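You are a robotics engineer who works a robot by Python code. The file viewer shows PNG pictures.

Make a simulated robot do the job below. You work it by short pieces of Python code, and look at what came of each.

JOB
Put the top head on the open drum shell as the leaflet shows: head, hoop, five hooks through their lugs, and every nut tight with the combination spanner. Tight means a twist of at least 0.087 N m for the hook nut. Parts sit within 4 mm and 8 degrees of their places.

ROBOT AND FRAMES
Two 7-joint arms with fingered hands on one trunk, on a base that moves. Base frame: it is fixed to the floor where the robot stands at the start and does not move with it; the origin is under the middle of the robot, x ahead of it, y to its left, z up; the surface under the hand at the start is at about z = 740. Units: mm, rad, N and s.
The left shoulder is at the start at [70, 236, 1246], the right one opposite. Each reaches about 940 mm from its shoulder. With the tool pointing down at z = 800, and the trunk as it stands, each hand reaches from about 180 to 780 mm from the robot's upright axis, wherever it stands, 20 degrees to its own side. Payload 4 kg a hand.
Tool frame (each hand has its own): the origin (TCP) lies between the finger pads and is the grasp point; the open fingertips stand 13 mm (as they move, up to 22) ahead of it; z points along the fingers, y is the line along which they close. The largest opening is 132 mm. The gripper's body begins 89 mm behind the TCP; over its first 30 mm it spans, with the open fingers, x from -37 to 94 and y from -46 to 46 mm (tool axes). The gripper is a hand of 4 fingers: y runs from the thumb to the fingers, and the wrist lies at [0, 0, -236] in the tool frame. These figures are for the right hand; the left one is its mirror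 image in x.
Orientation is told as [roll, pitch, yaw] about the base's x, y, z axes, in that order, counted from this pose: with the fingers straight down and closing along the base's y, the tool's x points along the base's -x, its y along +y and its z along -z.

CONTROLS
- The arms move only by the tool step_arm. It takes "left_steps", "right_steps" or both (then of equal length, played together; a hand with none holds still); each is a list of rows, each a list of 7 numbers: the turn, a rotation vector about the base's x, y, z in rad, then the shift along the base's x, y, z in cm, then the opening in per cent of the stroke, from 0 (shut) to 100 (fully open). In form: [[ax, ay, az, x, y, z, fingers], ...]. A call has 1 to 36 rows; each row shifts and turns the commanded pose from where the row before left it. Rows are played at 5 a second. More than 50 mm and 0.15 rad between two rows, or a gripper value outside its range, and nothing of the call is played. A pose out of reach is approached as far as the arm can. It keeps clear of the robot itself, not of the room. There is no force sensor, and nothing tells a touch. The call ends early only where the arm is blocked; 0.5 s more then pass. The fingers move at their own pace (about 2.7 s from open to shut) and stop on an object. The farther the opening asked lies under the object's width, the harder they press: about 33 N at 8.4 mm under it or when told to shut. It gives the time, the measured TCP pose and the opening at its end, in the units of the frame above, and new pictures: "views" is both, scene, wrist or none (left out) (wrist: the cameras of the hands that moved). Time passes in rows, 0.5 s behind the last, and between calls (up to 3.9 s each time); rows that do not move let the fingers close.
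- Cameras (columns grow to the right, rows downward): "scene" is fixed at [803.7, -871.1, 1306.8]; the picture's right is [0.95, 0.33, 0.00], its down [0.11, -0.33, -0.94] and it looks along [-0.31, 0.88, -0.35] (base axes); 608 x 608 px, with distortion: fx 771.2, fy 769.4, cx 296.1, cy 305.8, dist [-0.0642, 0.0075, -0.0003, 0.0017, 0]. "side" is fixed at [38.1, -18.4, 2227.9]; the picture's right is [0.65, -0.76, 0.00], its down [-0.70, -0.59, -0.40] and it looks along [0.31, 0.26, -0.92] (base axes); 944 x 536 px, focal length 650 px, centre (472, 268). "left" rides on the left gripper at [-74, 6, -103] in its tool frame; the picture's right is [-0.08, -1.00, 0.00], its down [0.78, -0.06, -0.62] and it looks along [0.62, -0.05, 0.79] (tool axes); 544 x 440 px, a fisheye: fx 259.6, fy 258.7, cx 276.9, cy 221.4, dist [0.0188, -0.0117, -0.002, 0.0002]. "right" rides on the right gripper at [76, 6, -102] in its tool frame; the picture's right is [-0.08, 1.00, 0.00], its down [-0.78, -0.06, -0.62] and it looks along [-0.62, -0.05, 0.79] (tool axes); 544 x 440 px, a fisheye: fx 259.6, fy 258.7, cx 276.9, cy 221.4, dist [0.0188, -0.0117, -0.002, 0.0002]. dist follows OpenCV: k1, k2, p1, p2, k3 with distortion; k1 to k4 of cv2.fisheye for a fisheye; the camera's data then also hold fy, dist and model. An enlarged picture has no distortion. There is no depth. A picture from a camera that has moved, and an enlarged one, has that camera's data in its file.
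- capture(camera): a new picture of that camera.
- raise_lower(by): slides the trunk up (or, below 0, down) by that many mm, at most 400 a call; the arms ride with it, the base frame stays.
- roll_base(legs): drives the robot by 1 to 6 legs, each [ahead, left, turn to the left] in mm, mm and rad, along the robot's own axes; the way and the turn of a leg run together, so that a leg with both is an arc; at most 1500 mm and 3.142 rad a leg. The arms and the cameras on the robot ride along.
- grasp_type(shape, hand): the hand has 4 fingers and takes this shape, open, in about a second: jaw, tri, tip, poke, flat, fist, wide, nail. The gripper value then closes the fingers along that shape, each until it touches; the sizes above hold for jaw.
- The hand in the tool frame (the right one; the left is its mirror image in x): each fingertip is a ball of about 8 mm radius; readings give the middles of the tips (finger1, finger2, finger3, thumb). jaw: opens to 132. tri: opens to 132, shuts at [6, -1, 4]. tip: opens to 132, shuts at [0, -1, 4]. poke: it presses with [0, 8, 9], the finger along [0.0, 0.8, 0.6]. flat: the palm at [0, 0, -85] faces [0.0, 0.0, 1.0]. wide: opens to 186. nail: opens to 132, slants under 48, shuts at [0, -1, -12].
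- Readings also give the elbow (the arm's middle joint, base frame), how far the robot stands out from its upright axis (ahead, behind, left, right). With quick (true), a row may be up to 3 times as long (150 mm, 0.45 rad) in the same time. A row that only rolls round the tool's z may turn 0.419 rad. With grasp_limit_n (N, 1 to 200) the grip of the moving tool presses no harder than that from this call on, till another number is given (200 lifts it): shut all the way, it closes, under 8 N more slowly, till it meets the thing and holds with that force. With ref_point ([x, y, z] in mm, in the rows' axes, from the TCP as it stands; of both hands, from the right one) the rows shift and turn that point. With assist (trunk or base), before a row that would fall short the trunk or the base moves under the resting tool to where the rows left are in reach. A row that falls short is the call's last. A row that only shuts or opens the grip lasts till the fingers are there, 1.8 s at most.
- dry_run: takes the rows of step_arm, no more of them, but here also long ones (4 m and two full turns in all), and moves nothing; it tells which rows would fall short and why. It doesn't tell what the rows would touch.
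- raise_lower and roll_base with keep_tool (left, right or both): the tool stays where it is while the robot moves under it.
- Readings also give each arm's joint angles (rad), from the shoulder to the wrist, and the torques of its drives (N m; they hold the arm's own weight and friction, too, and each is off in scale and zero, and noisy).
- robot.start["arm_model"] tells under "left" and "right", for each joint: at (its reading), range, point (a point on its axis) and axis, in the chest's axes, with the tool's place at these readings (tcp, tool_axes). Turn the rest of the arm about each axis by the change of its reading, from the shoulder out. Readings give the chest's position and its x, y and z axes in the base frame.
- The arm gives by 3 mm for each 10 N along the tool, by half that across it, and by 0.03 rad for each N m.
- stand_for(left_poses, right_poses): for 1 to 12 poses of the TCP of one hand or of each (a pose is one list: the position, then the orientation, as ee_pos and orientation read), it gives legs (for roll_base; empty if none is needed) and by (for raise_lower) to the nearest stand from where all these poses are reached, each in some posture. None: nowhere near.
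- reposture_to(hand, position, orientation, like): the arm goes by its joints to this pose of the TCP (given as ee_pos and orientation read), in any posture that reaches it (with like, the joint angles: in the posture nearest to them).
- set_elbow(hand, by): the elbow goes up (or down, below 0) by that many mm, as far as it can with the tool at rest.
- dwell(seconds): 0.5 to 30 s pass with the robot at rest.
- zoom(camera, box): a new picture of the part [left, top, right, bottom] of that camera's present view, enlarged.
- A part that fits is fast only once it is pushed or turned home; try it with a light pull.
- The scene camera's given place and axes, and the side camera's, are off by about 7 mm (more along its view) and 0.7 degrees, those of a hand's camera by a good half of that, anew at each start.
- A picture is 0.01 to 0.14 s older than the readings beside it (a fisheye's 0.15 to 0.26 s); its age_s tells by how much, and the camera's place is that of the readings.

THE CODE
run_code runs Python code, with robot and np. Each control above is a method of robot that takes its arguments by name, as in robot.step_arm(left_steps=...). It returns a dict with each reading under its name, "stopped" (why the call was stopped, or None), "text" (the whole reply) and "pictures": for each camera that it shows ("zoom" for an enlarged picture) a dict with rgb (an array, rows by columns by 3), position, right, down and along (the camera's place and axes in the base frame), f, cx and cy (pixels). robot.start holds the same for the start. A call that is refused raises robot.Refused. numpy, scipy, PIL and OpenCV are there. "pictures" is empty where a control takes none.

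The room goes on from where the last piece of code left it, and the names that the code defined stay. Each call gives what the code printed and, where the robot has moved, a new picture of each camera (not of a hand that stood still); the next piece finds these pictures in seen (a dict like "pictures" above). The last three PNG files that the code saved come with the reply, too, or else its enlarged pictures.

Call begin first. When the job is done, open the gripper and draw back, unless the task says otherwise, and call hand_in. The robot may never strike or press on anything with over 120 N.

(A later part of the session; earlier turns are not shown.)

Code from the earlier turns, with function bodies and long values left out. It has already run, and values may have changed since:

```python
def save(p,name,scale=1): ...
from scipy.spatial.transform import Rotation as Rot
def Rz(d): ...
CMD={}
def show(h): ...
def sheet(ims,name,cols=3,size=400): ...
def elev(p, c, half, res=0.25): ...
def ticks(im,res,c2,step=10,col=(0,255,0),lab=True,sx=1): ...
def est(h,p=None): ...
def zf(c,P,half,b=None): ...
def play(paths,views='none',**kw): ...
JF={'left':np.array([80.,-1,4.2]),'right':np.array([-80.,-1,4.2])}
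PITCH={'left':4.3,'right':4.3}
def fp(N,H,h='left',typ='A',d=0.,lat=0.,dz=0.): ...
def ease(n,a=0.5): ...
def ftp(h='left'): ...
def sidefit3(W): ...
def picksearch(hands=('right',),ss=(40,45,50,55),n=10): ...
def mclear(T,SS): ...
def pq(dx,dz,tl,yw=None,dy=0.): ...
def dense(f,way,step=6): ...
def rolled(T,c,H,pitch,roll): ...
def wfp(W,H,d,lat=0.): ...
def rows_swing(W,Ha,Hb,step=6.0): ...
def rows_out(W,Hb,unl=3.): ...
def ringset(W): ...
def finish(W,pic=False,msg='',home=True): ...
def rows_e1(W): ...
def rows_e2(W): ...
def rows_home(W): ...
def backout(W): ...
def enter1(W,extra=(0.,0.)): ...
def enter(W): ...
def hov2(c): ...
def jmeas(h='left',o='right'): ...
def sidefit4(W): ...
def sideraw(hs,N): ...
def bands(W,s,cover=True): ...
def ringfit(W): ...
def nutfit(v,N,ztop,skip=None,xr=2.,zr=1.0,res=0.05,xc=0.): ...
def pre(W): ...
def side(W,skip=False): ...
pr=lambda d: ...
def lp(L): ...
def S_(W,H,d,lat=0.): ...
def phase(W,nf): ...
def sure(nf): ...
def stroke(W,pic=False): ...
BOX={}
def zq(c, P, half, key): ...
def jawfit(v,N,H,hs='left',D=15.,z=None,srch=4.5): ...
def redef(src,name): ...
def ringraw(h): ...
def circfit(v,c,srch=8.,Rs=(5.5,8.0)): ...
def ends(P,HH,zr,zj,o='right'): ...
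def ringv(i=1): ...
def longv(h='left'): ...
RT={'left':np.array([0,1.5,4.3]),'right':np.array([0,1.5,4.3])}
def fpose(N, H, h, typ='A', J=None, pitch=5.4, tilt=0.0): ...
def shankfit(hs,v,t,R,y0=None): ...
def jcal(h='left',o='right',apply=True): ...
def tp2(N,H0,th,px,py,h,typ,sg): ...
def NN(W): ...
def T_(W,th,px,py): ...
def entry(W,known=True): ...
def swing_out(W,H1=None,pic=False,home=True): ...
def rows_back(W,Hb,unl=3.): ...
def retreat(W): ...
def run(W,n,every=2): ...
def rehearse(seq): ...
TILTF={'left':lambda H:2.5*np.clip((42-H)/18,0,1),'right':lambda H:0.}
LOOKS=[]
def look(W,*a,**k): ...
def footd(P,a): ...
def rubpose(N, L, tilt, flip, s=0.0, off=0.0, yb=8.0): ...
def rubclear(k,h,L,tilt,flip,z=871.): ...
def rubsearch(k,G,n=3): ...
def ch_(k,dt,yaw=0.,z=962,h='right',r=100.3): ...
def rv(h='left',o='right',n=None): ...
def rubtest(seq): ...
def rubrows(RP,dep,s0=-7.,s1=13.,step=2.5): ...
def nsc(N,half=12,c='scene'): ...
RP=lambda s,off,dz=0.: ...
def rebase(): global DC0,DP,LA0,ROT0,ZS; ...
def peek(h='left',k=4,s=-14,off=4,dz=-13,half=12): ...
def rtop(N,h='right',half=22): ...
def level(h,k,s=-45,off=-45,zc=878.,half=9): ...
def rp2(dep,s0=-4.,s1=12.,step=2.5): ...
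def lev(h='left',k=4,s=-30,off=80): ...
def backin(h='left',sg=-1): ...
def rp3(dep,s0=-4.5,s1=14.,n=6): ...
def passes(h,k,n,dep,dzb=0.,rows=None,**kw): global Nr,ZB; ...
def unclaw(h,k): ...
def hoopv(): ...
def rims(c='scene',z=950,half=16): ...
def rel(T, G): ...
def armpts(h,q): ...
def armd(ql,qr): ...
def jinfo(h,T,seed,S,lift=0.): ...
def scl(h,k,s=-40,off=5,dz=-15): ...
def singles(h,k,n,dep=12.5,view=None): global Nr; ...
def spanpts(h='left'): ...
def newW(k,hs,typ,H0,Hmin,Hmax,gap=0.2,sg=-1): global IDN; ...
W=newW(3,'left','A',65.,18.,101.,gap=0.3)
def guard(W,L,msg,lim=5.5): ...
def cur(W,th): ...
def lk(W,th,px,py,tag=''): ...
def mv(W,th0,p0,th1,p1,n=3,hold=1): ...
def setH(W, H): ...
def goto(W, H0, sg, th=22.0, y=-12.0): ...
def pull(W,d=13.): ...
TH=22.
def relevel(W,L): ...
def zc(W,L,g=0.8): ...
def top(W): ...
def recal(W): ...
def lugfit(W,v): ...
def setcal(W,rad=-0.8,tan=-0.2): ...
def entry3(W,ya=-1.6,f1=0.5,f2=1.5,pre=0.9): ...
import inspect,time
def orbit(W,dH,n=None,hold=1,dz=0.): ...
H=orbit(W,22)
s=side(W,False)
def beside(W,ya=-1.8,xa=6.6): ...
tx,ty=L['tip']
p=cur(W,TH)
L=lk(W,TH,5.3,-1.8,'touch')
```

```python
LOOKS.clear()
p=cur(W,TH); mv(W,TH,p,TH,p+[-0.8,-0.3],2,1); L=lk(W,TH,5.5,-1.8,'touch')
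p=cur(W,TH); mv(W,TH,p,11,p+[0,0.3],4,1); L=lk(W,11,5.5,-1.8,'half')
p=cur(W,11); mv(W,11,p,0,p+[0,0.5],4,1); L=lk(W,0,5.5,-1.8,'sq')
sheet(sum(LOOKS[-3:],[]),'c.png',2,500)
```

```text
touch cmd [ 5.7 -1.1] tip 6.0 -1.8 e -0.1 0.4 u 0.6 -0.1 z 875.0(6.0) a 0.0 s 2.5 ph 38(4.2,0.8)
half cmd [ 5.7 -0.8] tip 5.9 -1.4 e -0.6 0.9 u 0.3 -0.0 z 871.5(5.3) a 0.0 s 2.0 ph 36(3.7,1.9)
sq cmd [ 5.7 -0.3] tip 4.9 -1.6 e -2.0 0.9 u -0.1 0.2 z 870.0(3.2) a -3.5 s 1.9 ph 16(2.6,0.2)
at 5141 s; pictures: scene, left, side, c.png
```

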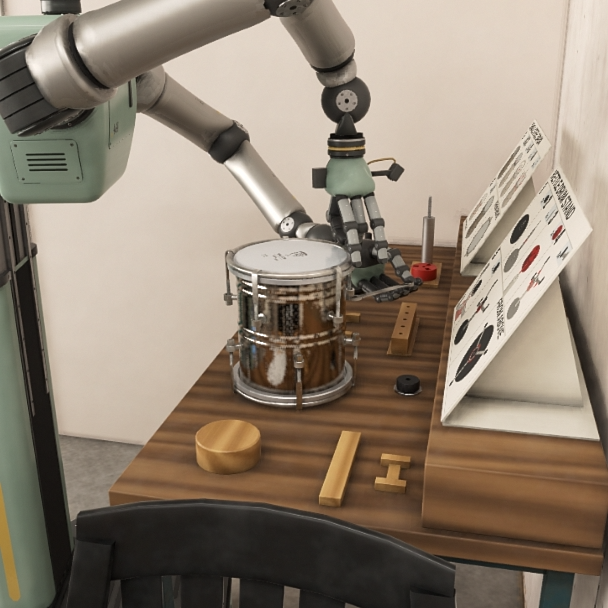

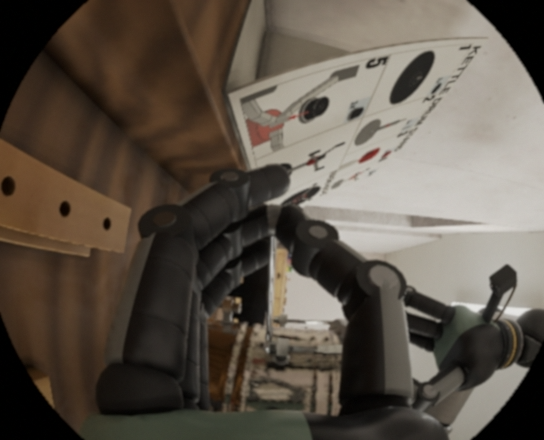

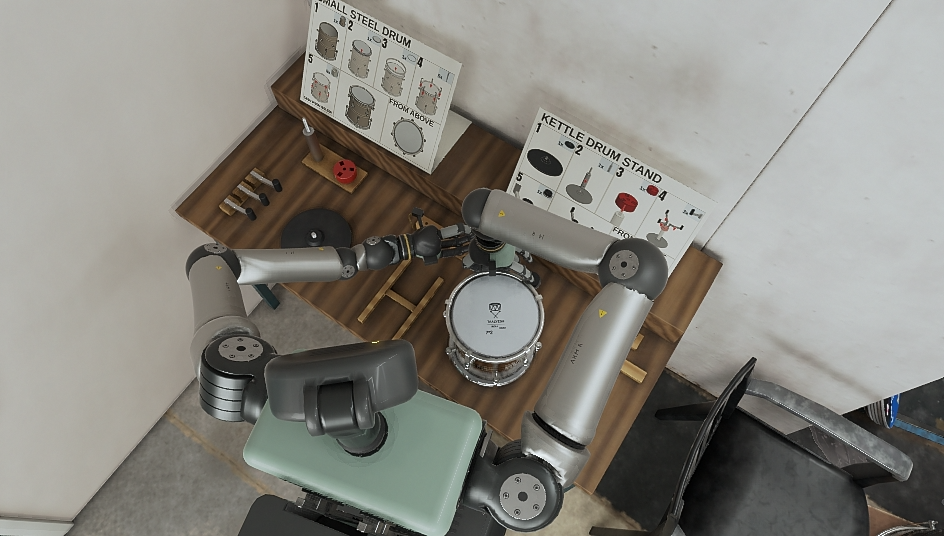

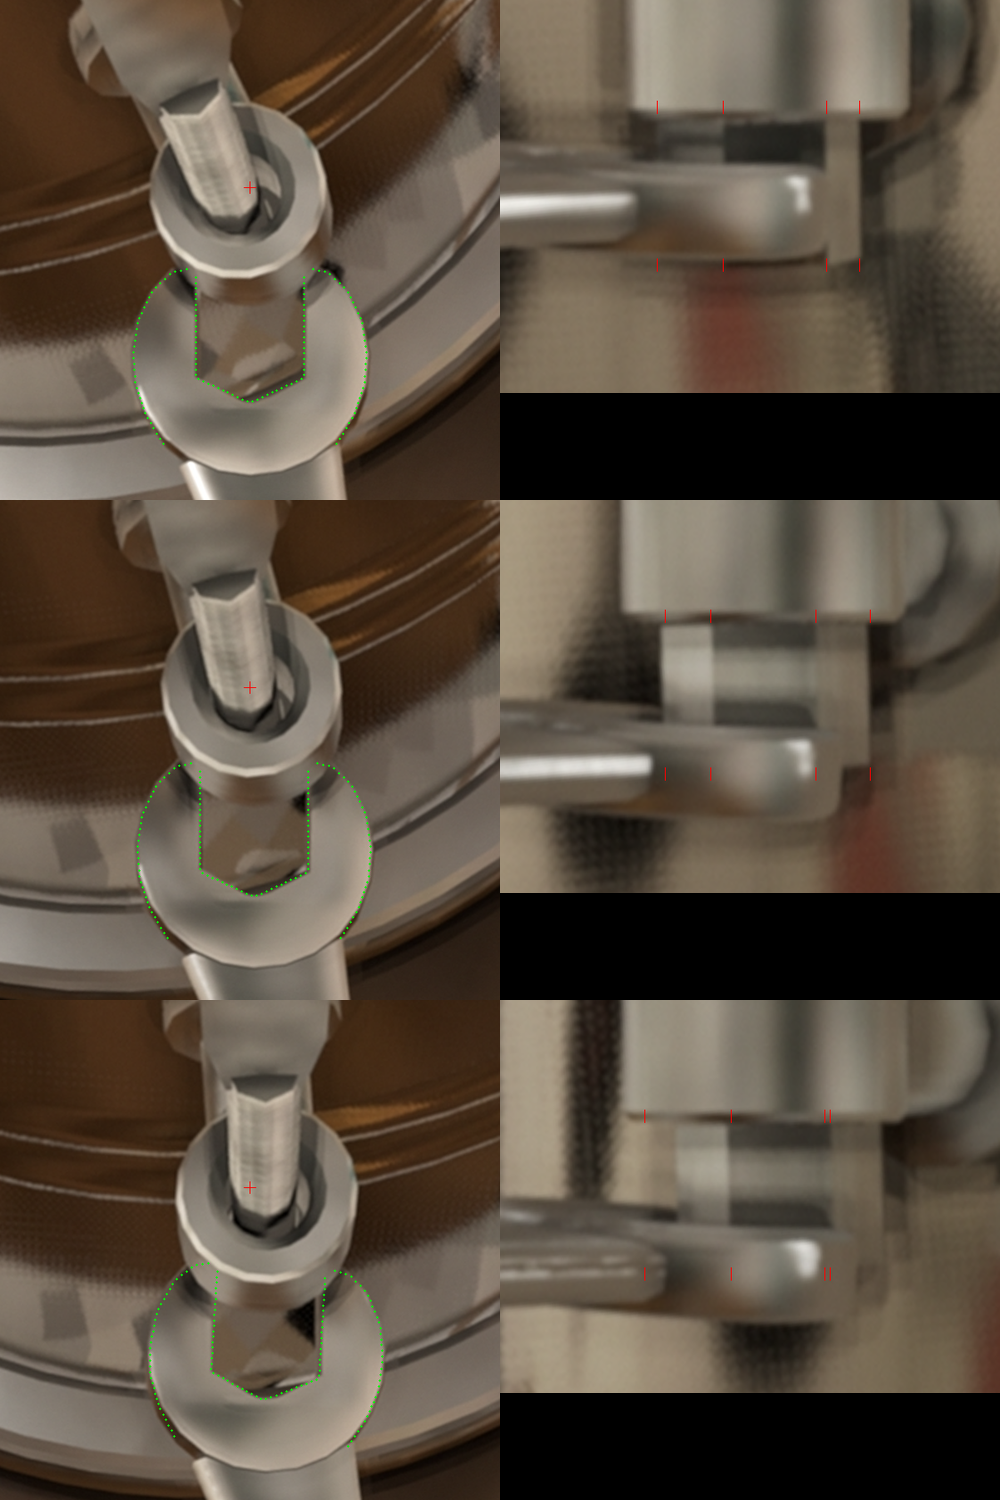

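```python
print(pr({k:v for k,v in L['s']['k'].items() if k not in('im','P')}),JF['left'],W['c']); ftp(); show('left')
t,R=est('left'); print('est J',t+R@JF['left'],'cmd J',CMD['left'][0]+CMD['left'][1]@JF['left'], np.degrees(Rot.from_matrix(R@CMD['left'][1].T).as_rotvec()))
print([round(TILTF['left'](H),1) for H in range(20,101,10)])
sheet([L['s']['k']['im'],L['s']['im']],'c.png',2,600)
```

```text
{'s': 3.23, 'y55': -1.5, 'sl': -1.5, 'sl2': -1.76, 'th': 3.5, 'yj': -2.88} [123.3    -5.433   1.102] [ 0.     0.    -1.244]
left w 0.0 fy [ 2.9  6.   7.4 -6.8] fz [3.4 4.9 5.2 2.9] fx [-22.7  -0.1  23.3  -0.5]
left pos [565.5 412.6 874.6] ori [-85.027  -2.865  55.348] w 0.0 err [ 0.836  1.604 -0.623] [-0.155  0.114  0.124] q [ 0.852  0.798 -1.632  1.621  0.387  0.195 -2.164]
est J [496.379 310.241 873.257] cmd J [495.564 308.736 873.956] [-0.155  0.114  0.124]
[np.float64(2.5), np.float64(1.7), np.float64(0.3), np.float64(0.0), np.float64(0.0), np.float64(0.0), np.float64(0.0), np.float64(0.0), np.float64(0.0)]
at 5141 s; pictures: c.png
```

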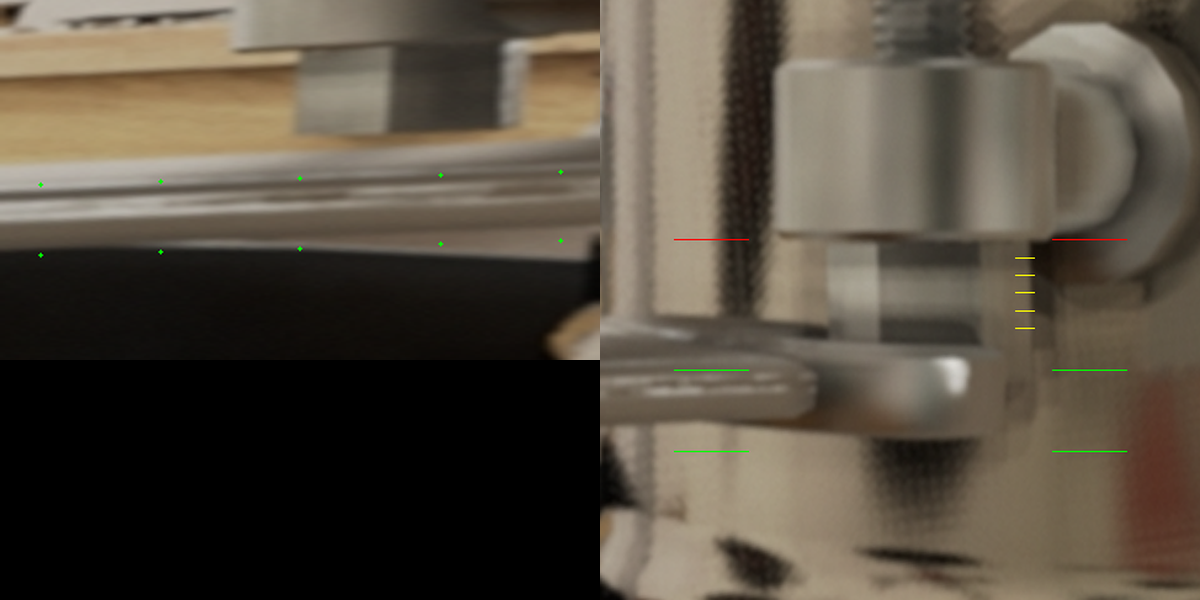

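```python
LOOKS.clear()
p=cur(W,0); mv(W,0,p,0,p+[1.8,-0.8],2,0); p=cur(W,0); W['c'][2]+=4.0; mv(W,0,p,0,p,3,1); L=lk(W,0,5.5,-1.8,'lifted'); print(L['s']['k']['yj'])
sheet(sum(LOOKS[-3:],[]),'c.png',2,600)
```

```text
lifted cmd [ 7.5 -1.1] tip 5.1 -2.5 e -1.7 -0.0 u -0.1 0.2 z 873.9(3.7) a -5.0 s 1.7 ph 49(3.1,0.5)
-2.1886778641291014
at 5143 s; pictures: scene, left, side, c.png
```

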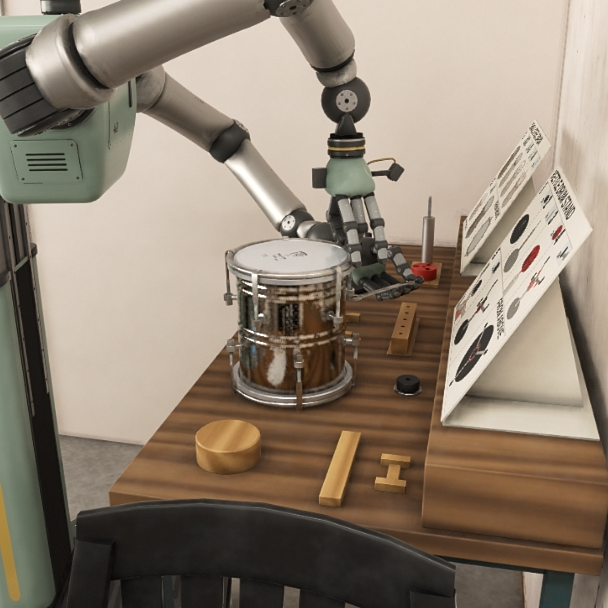

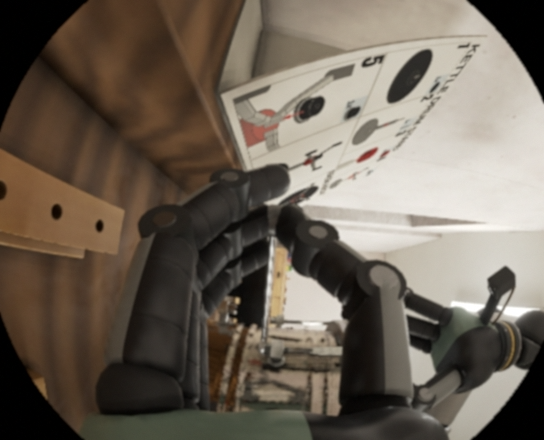

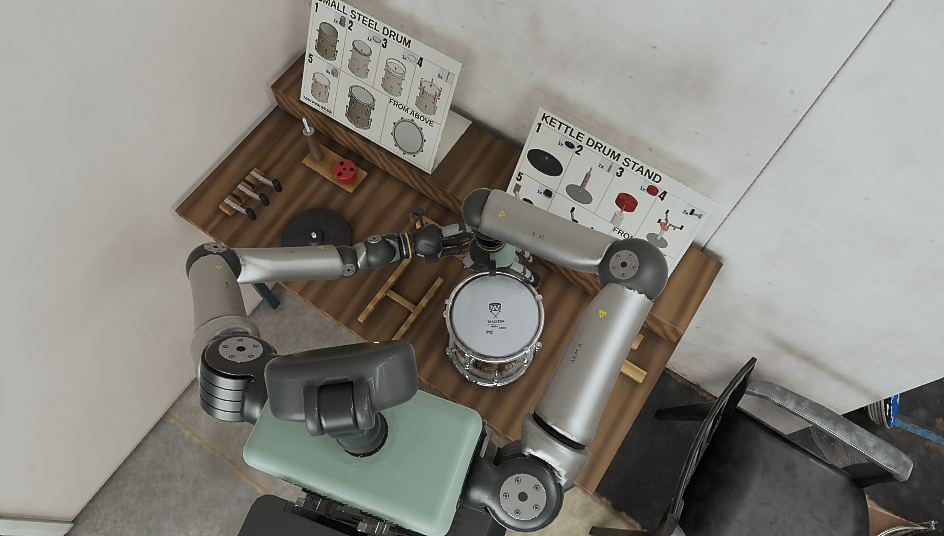

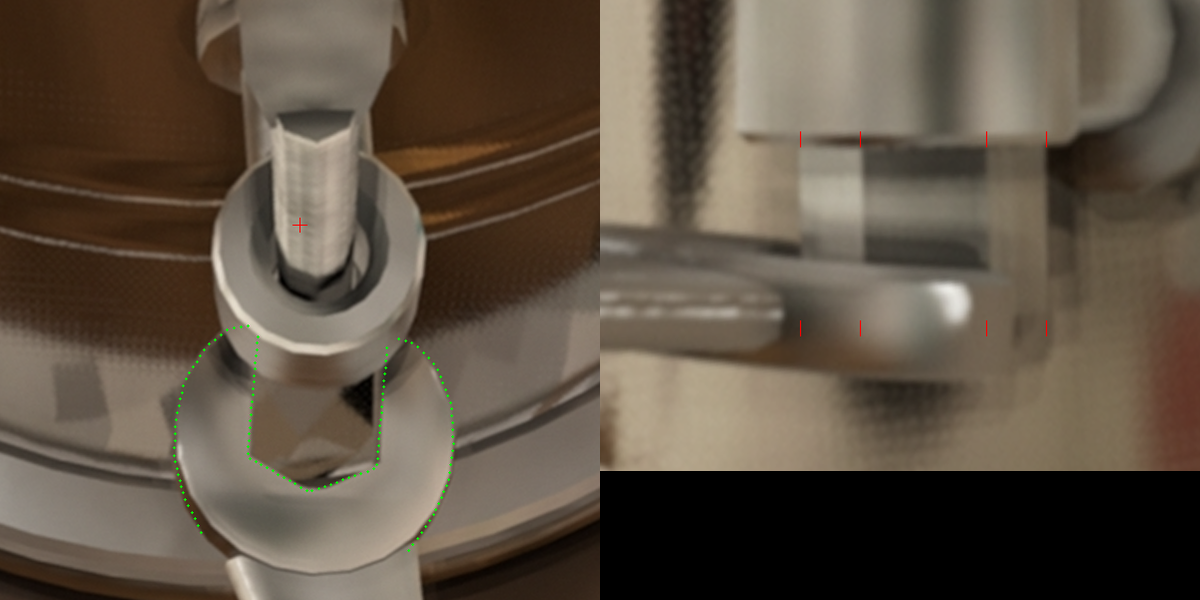

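```python
LOOKS.clear()
p=cur(W,0); W['c'][2]-=3.0; mv(W,0,p,0,p+[-0.8,-1.],3,0); pull(W,11); ftp()
ims=jcal('left','right',apply=False); s=side(W,False); print('caz',s['nf']['caz'],s['nf']['s'],s['nf']['mg'],'gap',s['gap'])
sheet(ims+[s['im']],'c.png',2,600)
```

```text
left w 0.0 fy [ 4.1  6.1  7.4 -8.1] fz [4.3 4.6 5.2 3.1] fx [-22.3   0.1  23.3  -0.1]
J [124.256  -3.228   0.699] {'s': 3.85, 'y55': -1.42, 'sl': -1.0, 'sl2': -1.7, 'th': 3.9, 'yj': -2.76, 'P': [500.41, 320.37, 871.97]} {'lat': -0.08, 'dep': -1.04, 'ang': 0.0, 's': 2.46} cam above jaws 9.2
caz 14.237499201090856 2.806747662039149 0.9625541888973439 gap 0.10000000000002274
at 5145 s; pictures: scene, left, side, c.png
```

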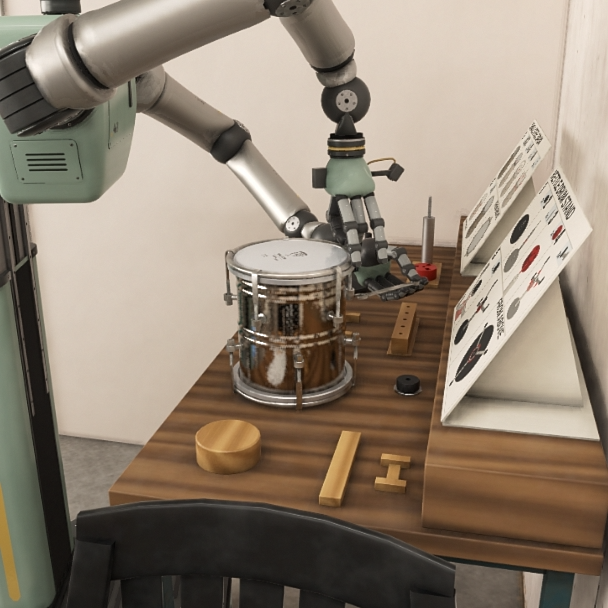

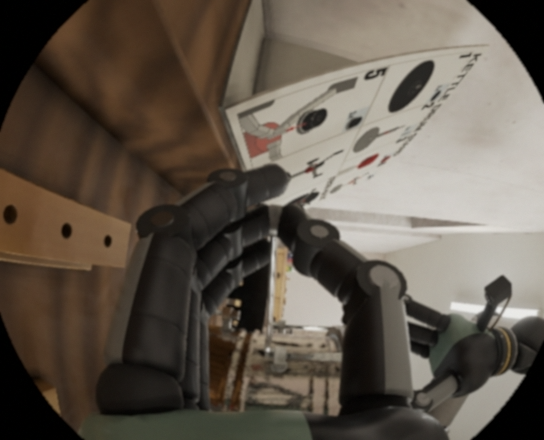

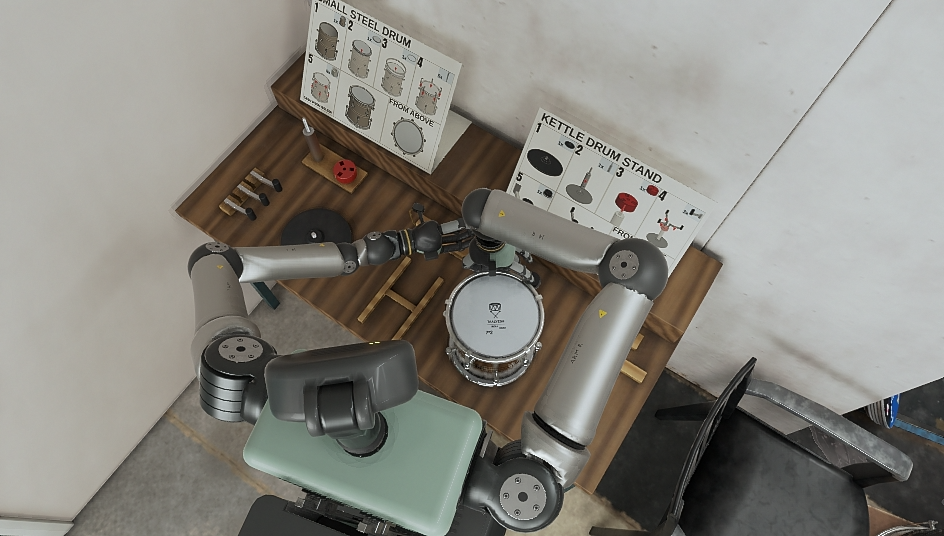

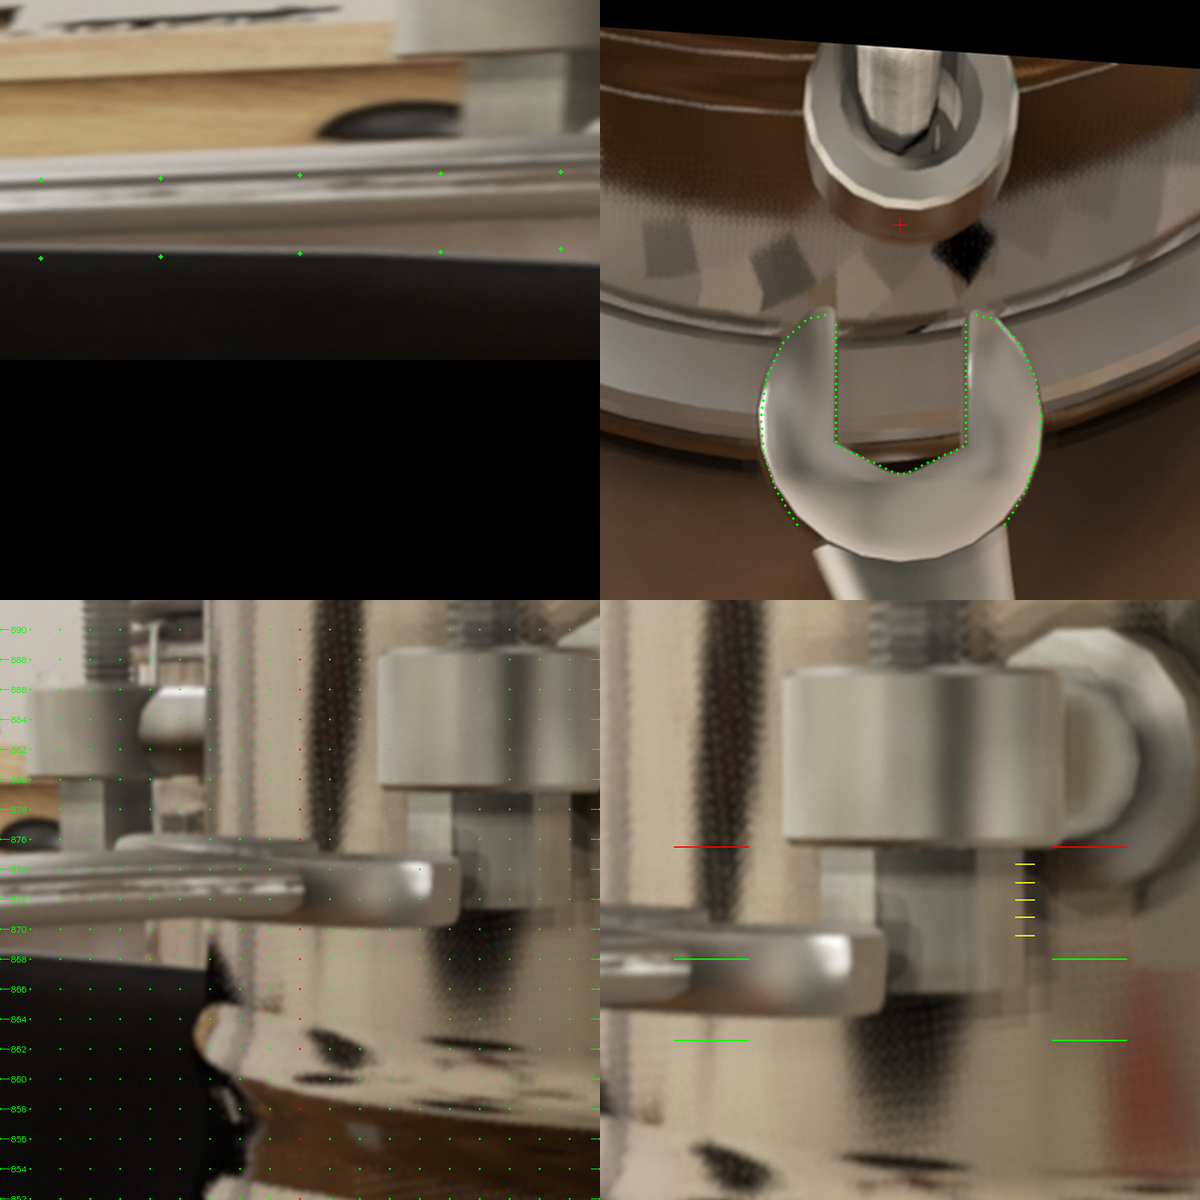

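```python
redef('''def shankfit(hs,v,t,R,y0=None):
    J=JF[hs]; sg=np.sign(J[0]); res=0.08; yr=RT[hs][1]; La=abs(J[0]-RT[hs][0]); ys=np.arange(-9,9,res); sl0=(J[1]-yr)/La; off=np.arange(-4.5,4.5,0.04); tot=np.zeros(len(off)); ims=[]; parts=[]
    for (a,b,dz,th,wt) in ((-58,-32,-5.3,3.7,0.7),(-26,-14,-5.0,3.7,0.7),(-4,6,-10.2,4.55,1.0)):
        xs=abs(J[0])+np.arange(a,b,0.25); fr=(xs-sg*RT[hs][0])/La; yc=yr+(J[1]-yr)*fr; zc_=RT[hs][2]+(J[2]-RT[hs][2])*fr+dz
        Q=np.stack(np.broadcast_arrays(sg*xs[None],yc[None]+ys[:,None],zc_[None]),-1); im=sample(v,t+Q@R.T); I=im.astype(float); nrm=gaussian_filter(I.mean(-1),(3,2))+40
        g=np.sqrt(np.linalg.norm(gaussian_filter(I,(1.6,1.5,0),order=(1,0,0)),axis=-1)/nrm*100); o=off[:,None]*fr[None]
        at=lambda d: np.mean([np.interp(o[:,i]+d,ys,g[:,i]) for i in range(len(xs))],0)
        A,B=at(-th/2)-0.6*at(-th/2-0.7),at(th/2)-0.6*at(th/2+0.7); s=1.5*np.minimum(A,B)+0.25*(A+B)
        Ig=np.log(I.mean(-1)+20); va=np.sqrt(np.abs(Ig[:,6:]-Ig[:,:-6]).mean(1)); vt=lambda d: np.interp(off*fr.mean()+d,ys,va)
        if dz>-6: s=s+5*((vt(-2.4)+vt(2.4))/2-np.mean([vt(d) for d in (-1.4,-1,0,1,1.4)],0))
        tot+=wt*s; parts.append((cv2.resize(im,None,fx=3.125,fy=1,interpolation=cv2.INTER_CUBIC),fr.mean(),th))
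    tot-=0.35*np.maximum(np.abs(off)-1.0,0); i=tot.argmax(); o=off[i]
    for im,f,th in parts:
        for x in (10,im.shape[1]//2,im.shape[1]-10):
            for e in (-th/2,th/2): cv2.circle(im,(x,int(round((o*f+e+9)/res))),1,(0,255,0),-1)
    yj=J[1]+o
    return dict(s=tot[i]+1,y55=yr+(yj-yr)*(La-45)/La,sl=0.,sl2=0.,th=3.7,yj=yj,im=np.hstack([p[0] for p in parts]),P=t+R@[J[0],yj,J[2]-10.2])
''','shankfit')
vs=[s['v'],L['s']['v']]
ims=[]
for v in vs:
    t,R=v['tool']; k=shankfit('left',v,t,R); print(pr({a:b for a,b in k.items() if a!='im'})); ims.append(k['im'])
sheet(ims,'c.png',1,900)
```

```text
{'s': 6.69, 'y55': -4.1, 'sl': 0.0, 'sl2': 0.0, 'th': 3.7, 'yj': -6.97, 'P': [496.72, 322.38, 876.91]}
{'s': 4.83, 'y55': -0.82, 'sl': 0.0, 'sl2': 0.0, 'th': 3.7, 'yj': -1.81, 'P': [489.31, 315.0, 875.63]}
at 5145 s; pictures: c.png
```

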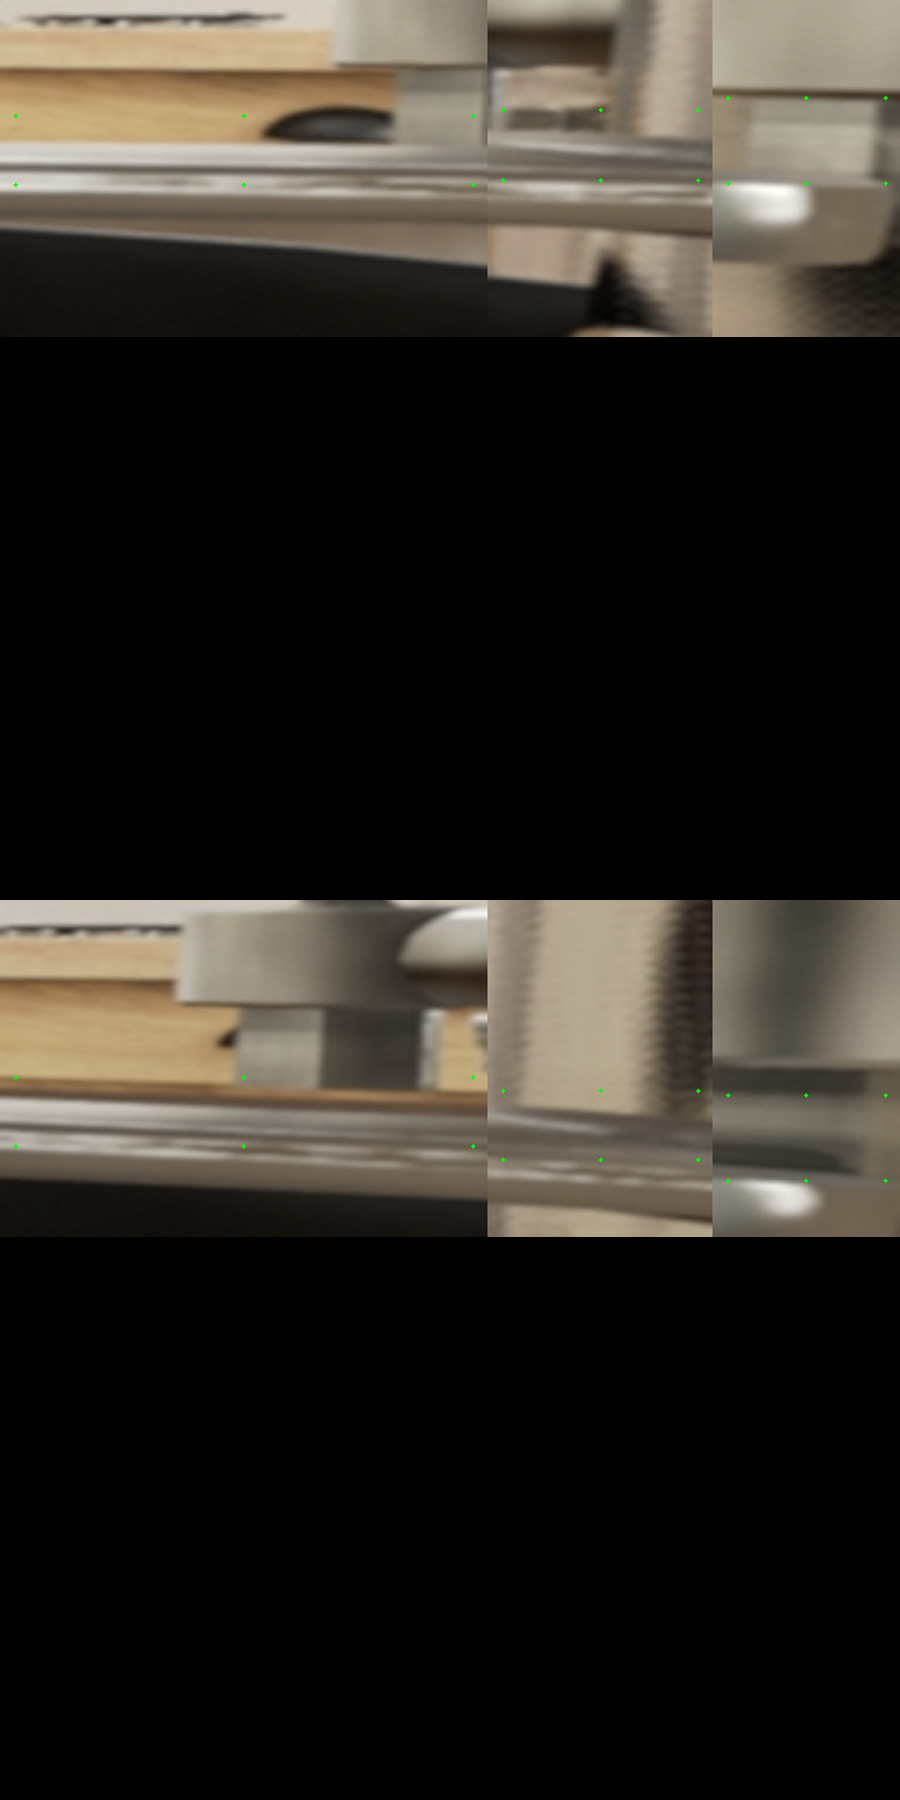

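```python
src=inspect.getsource(shankfit).replace("off=np.arange(-4.5,4.5,0.04)","off=np.arange(-2.8,2.8,0.04)").replace("yc=yr+(J[1]-yr)*fr;","yc=yr+(J[1]-yr)*fr-dz*np.tan(np.radians(PITCH[hs]))*ROLLS[hs];").replace("yj=J[1]+o\n","yj=J[1]+o+0.6\n").replace("P=t+R@[J[0],yj,J[2]-10.2]","P=t+R@[J[0],yj-0.6,J[2]]")
ROLLS={'left':1,'right':1}; redef(src,'shankfit'); JF['left'][1]=-3.6; PITCH['left']=7.5; W['zb']=0.
ims=[]
for v in vs[:1]:
    t,R=v['tool']; k=shankfit('left',v,t,R); print(pr({a:b for a,b in k.items() if a!='im'})); ims.append(k['im'])
t,R=est('left'); Jw=t+R@[123.3,-3.6,0.7]; v=zf('left',Jw,16); print(v['position'],Jw,np.degrees(np.arctan2(v['position'][2]-Jw[2]-2.25,np.linalg.norm((v['position']-Jw)[:2]))))
im=ticks(elev(v,Jw,15,0.03),0.03,Jw[2],1)
save(im,'d.png'); save(ims[0],'c.png')
```

```text
{'s': 7.05, 'y55': -1.68, 'sl': 0.0, 'sl2': 0.0, 'th': 3.7, 'yj': -3.16, 'P': [504.93, 316.88, 872.83]}
[538.833 540.388 881.187] [504.354 317.315 872.539] 1.6236014446902955
at 5145 s; pictures: d.png, c.png
```

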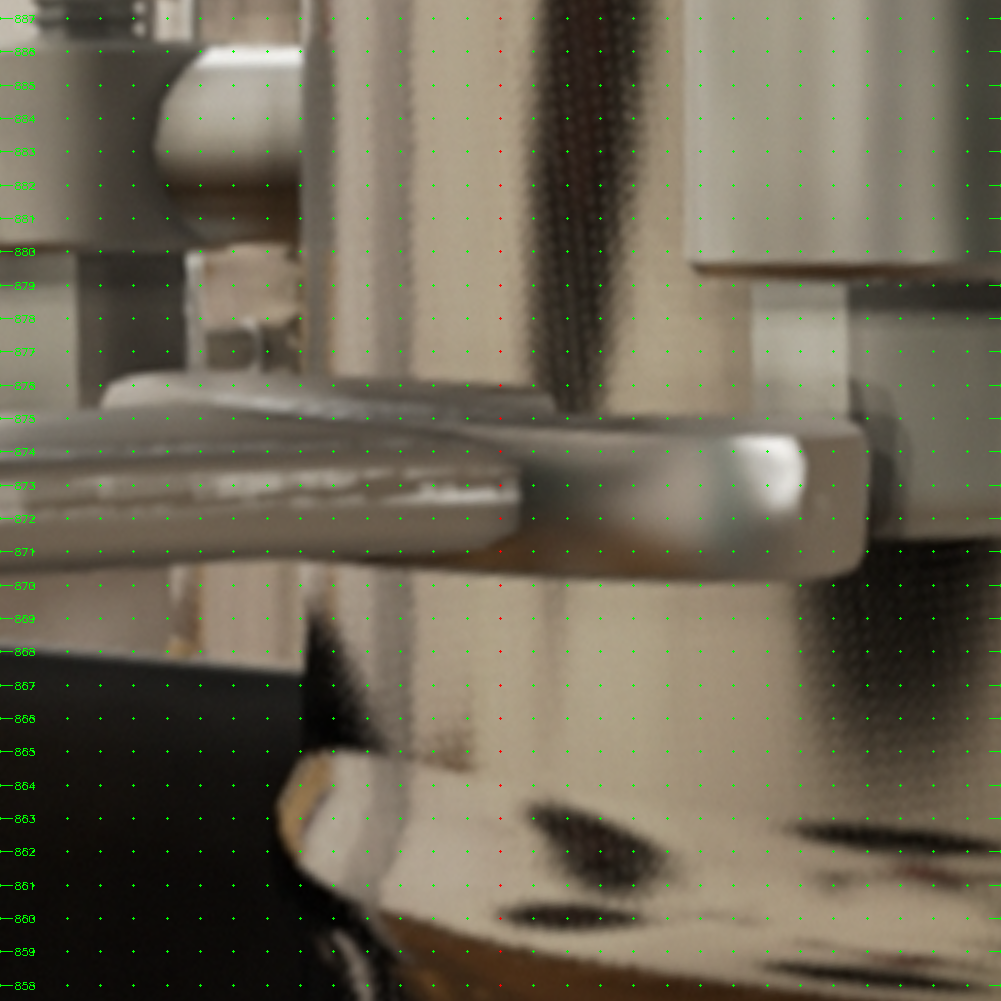

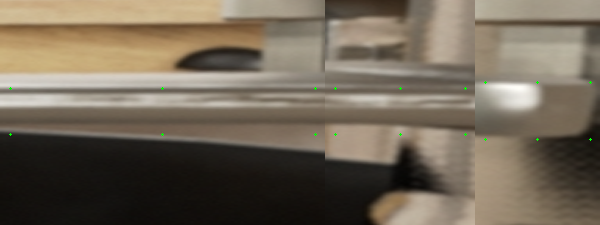

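```python
TIPL=8.0
redef(inspect.getsource(tp2).replace('6.8*e2','TIPL*e2'),'tp2')
JF['left']=np.array([123.3,-3.8,0.7]); W['c'][2]=0.; W['gap']=0.1; W['H1']=128.; BOX.clear(); LOOKS.clear()
goto(W,65.5,-1); s=side(W,False); print('caz',s['nf']['caz'],s['nf']['s'],s['nf']['mg'],'gap',s['gap'],phase(W,s['nf']))
L=lk(W,TH,7,-12,'off'); print(L['s']['k']['yj'])
def headv(W):
    hs=W['hs']; t,R=est(hs); Jw=t+R@JF[hs]; v=zf(hs,Jw,16); print('elev %.1f'%np.degrees(np.arctan2(v['position'][2]-Jw[2]-2.25,np.linalg.norm((v['position']-Jw)[:2])))); return ticks(elev(v,Jw,15,0.05),0.05,Jw[2],1)
sheet([L['f']['im'],s['nf']['im'],headv(W),L['s']['k']['im']],'c.png',2,600)
```

```text
caz 51.14535061110641 2.1053229313379895 0.5620204226481706 gap -0.10000000000002274 0.245350611106403
off cmd [  7. -12.] tip 9.3 -12.3 e 1.5 -0.2 u 0.6 -0.1 z 877.5(5.6) a 0.0 s 3.2 ph 49(3.3,1.0)
-4.519999999999999
elev 2.1
at 5147 s; pictures: scene, left, side, c.png
```

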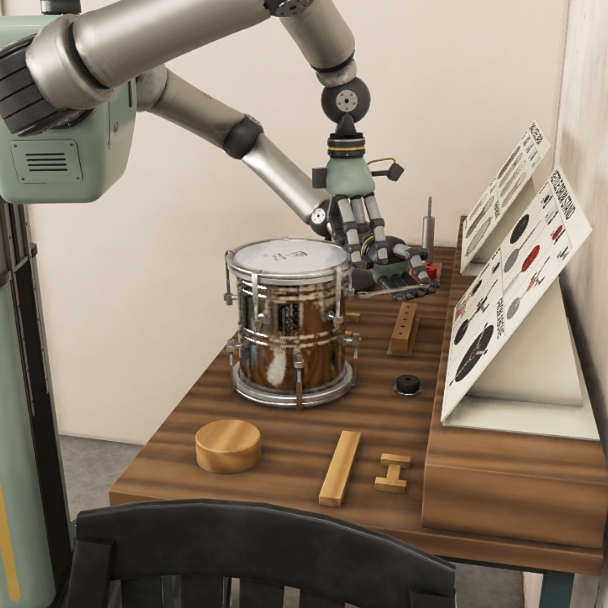

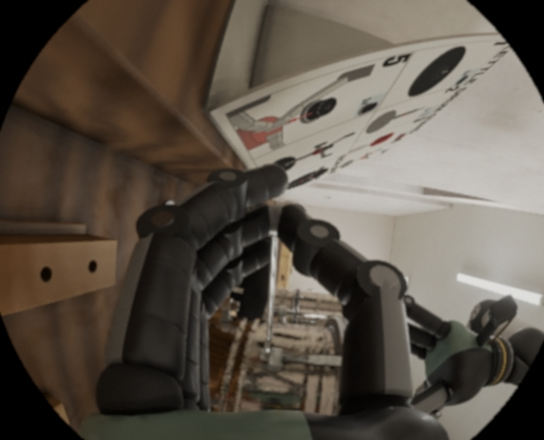

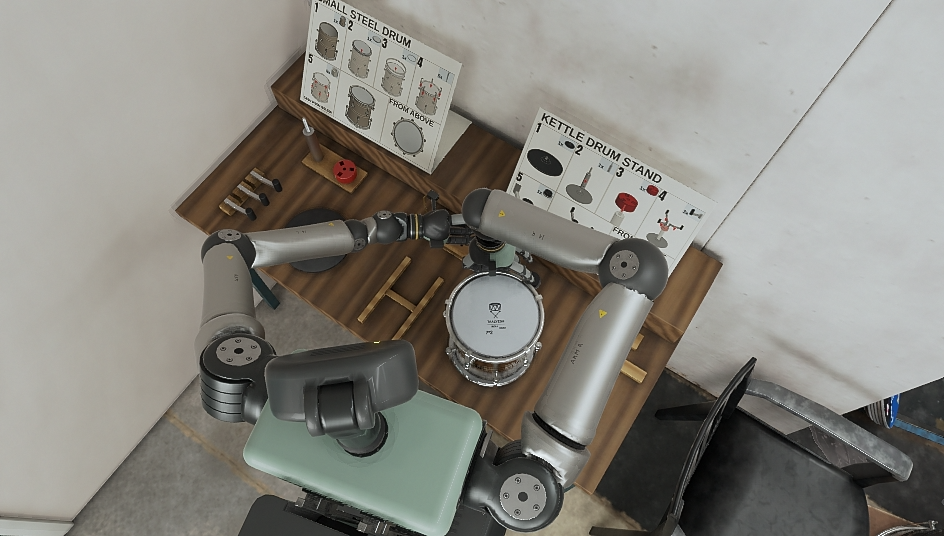

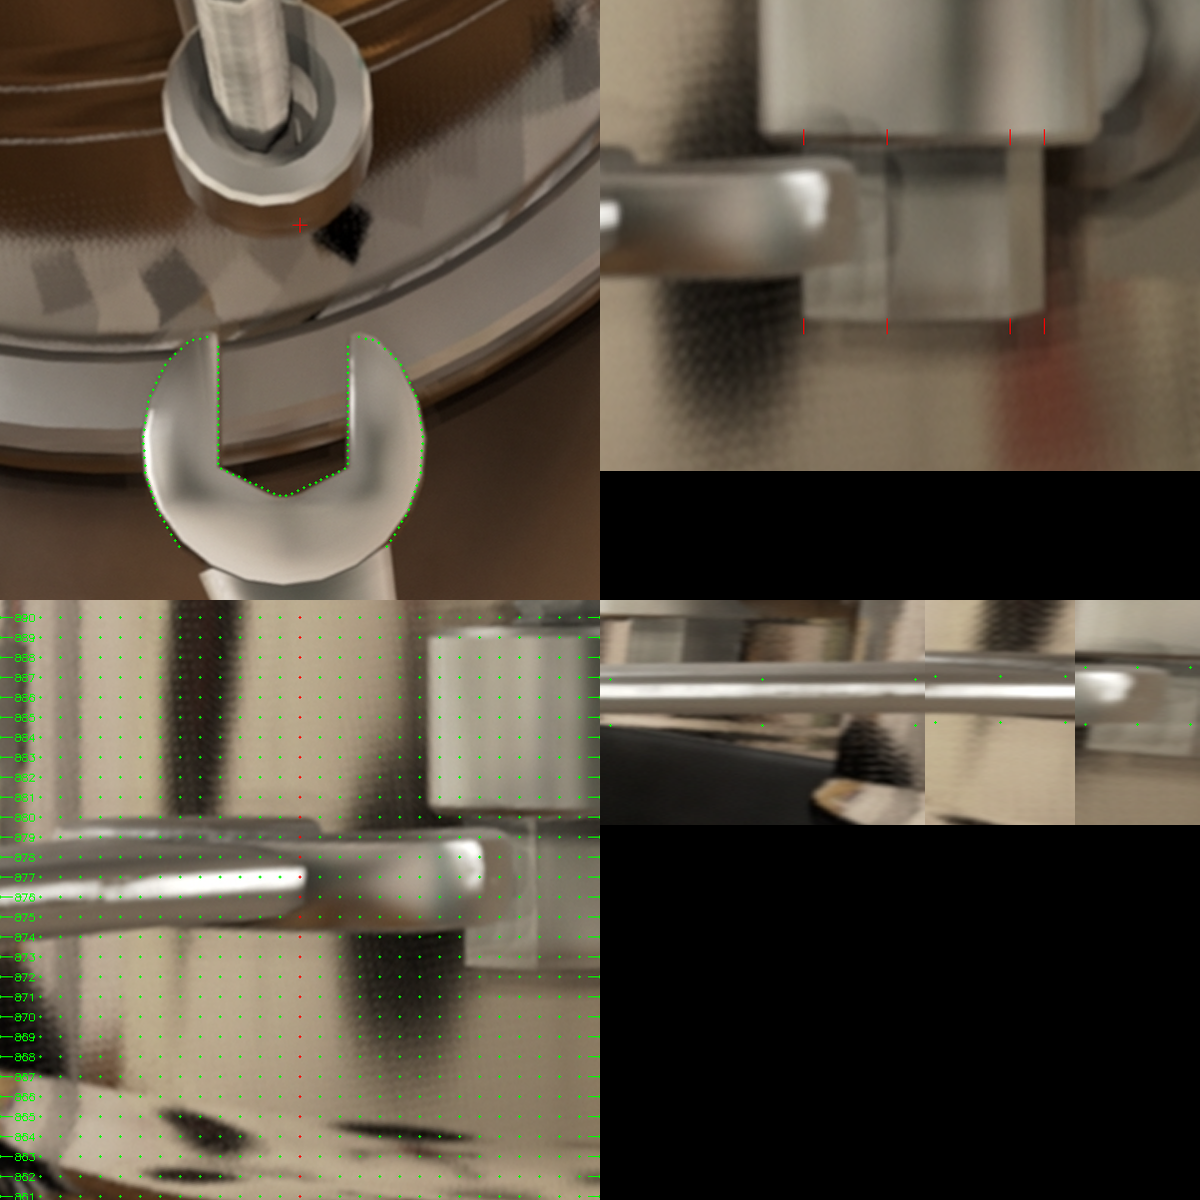

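```python
LOOKS.clear(); W['zb']=-0.3; W['low']=0.2
ok_=beside(W,-1.7,6.3); print(ok_)
if ok_:
    L=W['L']; tx,ty=L['tip']; p=cur(W,TH); mv(W,TH,p,TH,p+[-(tx-5.2+0.9),0.5*(-1.7-ty)],3,1); L=lk(W,TH,5.3,-1.7,'touch')
sheet(sum(LOOKS[-2:],[]),'c.png',2,600)
```

```text
beside cmd [ 4.3 -4.6] tip 5.5 -5.4 e -1.5 -0.5 u 0.6 -0.1 z 876.2(6.1) a 0.0 s 2.4 ph 52(3.0,1.1)
beside cmd [ 5.  -4.1] tip 6.2 -4.7 e -0.8 0.2 u 0.6 -0.1 z 876.0(6.0) a 0.0 s 2.4 ph 52(2.8,1.2)
beside cmd [ 5.1 -1.5] tip 7.1 -3.0 e 0.1 -1.2 u 0.6 -0.1 z 875.8(6.3) a 0.0 s 2.5 ph 52(2.8,0.6)
beside cmd [ 4.4 -0.4] tip 6.5 -1.6 e -0.5 0.2 u 0.6 -0.1 z 875.2(5.0) a 0.0 s 2.4 ph 25(3.7,1.1)
True
touch cmd [ 2.2 -0.5] tip 5.4 -1.6 e -0.6 0.2 u 0.6 -0.1 z 875.5(4.4) a 0.0 s 2.3 ph 50(2.9,0.2)
at 5154 s; pictures: scene, left, side, c.png
```

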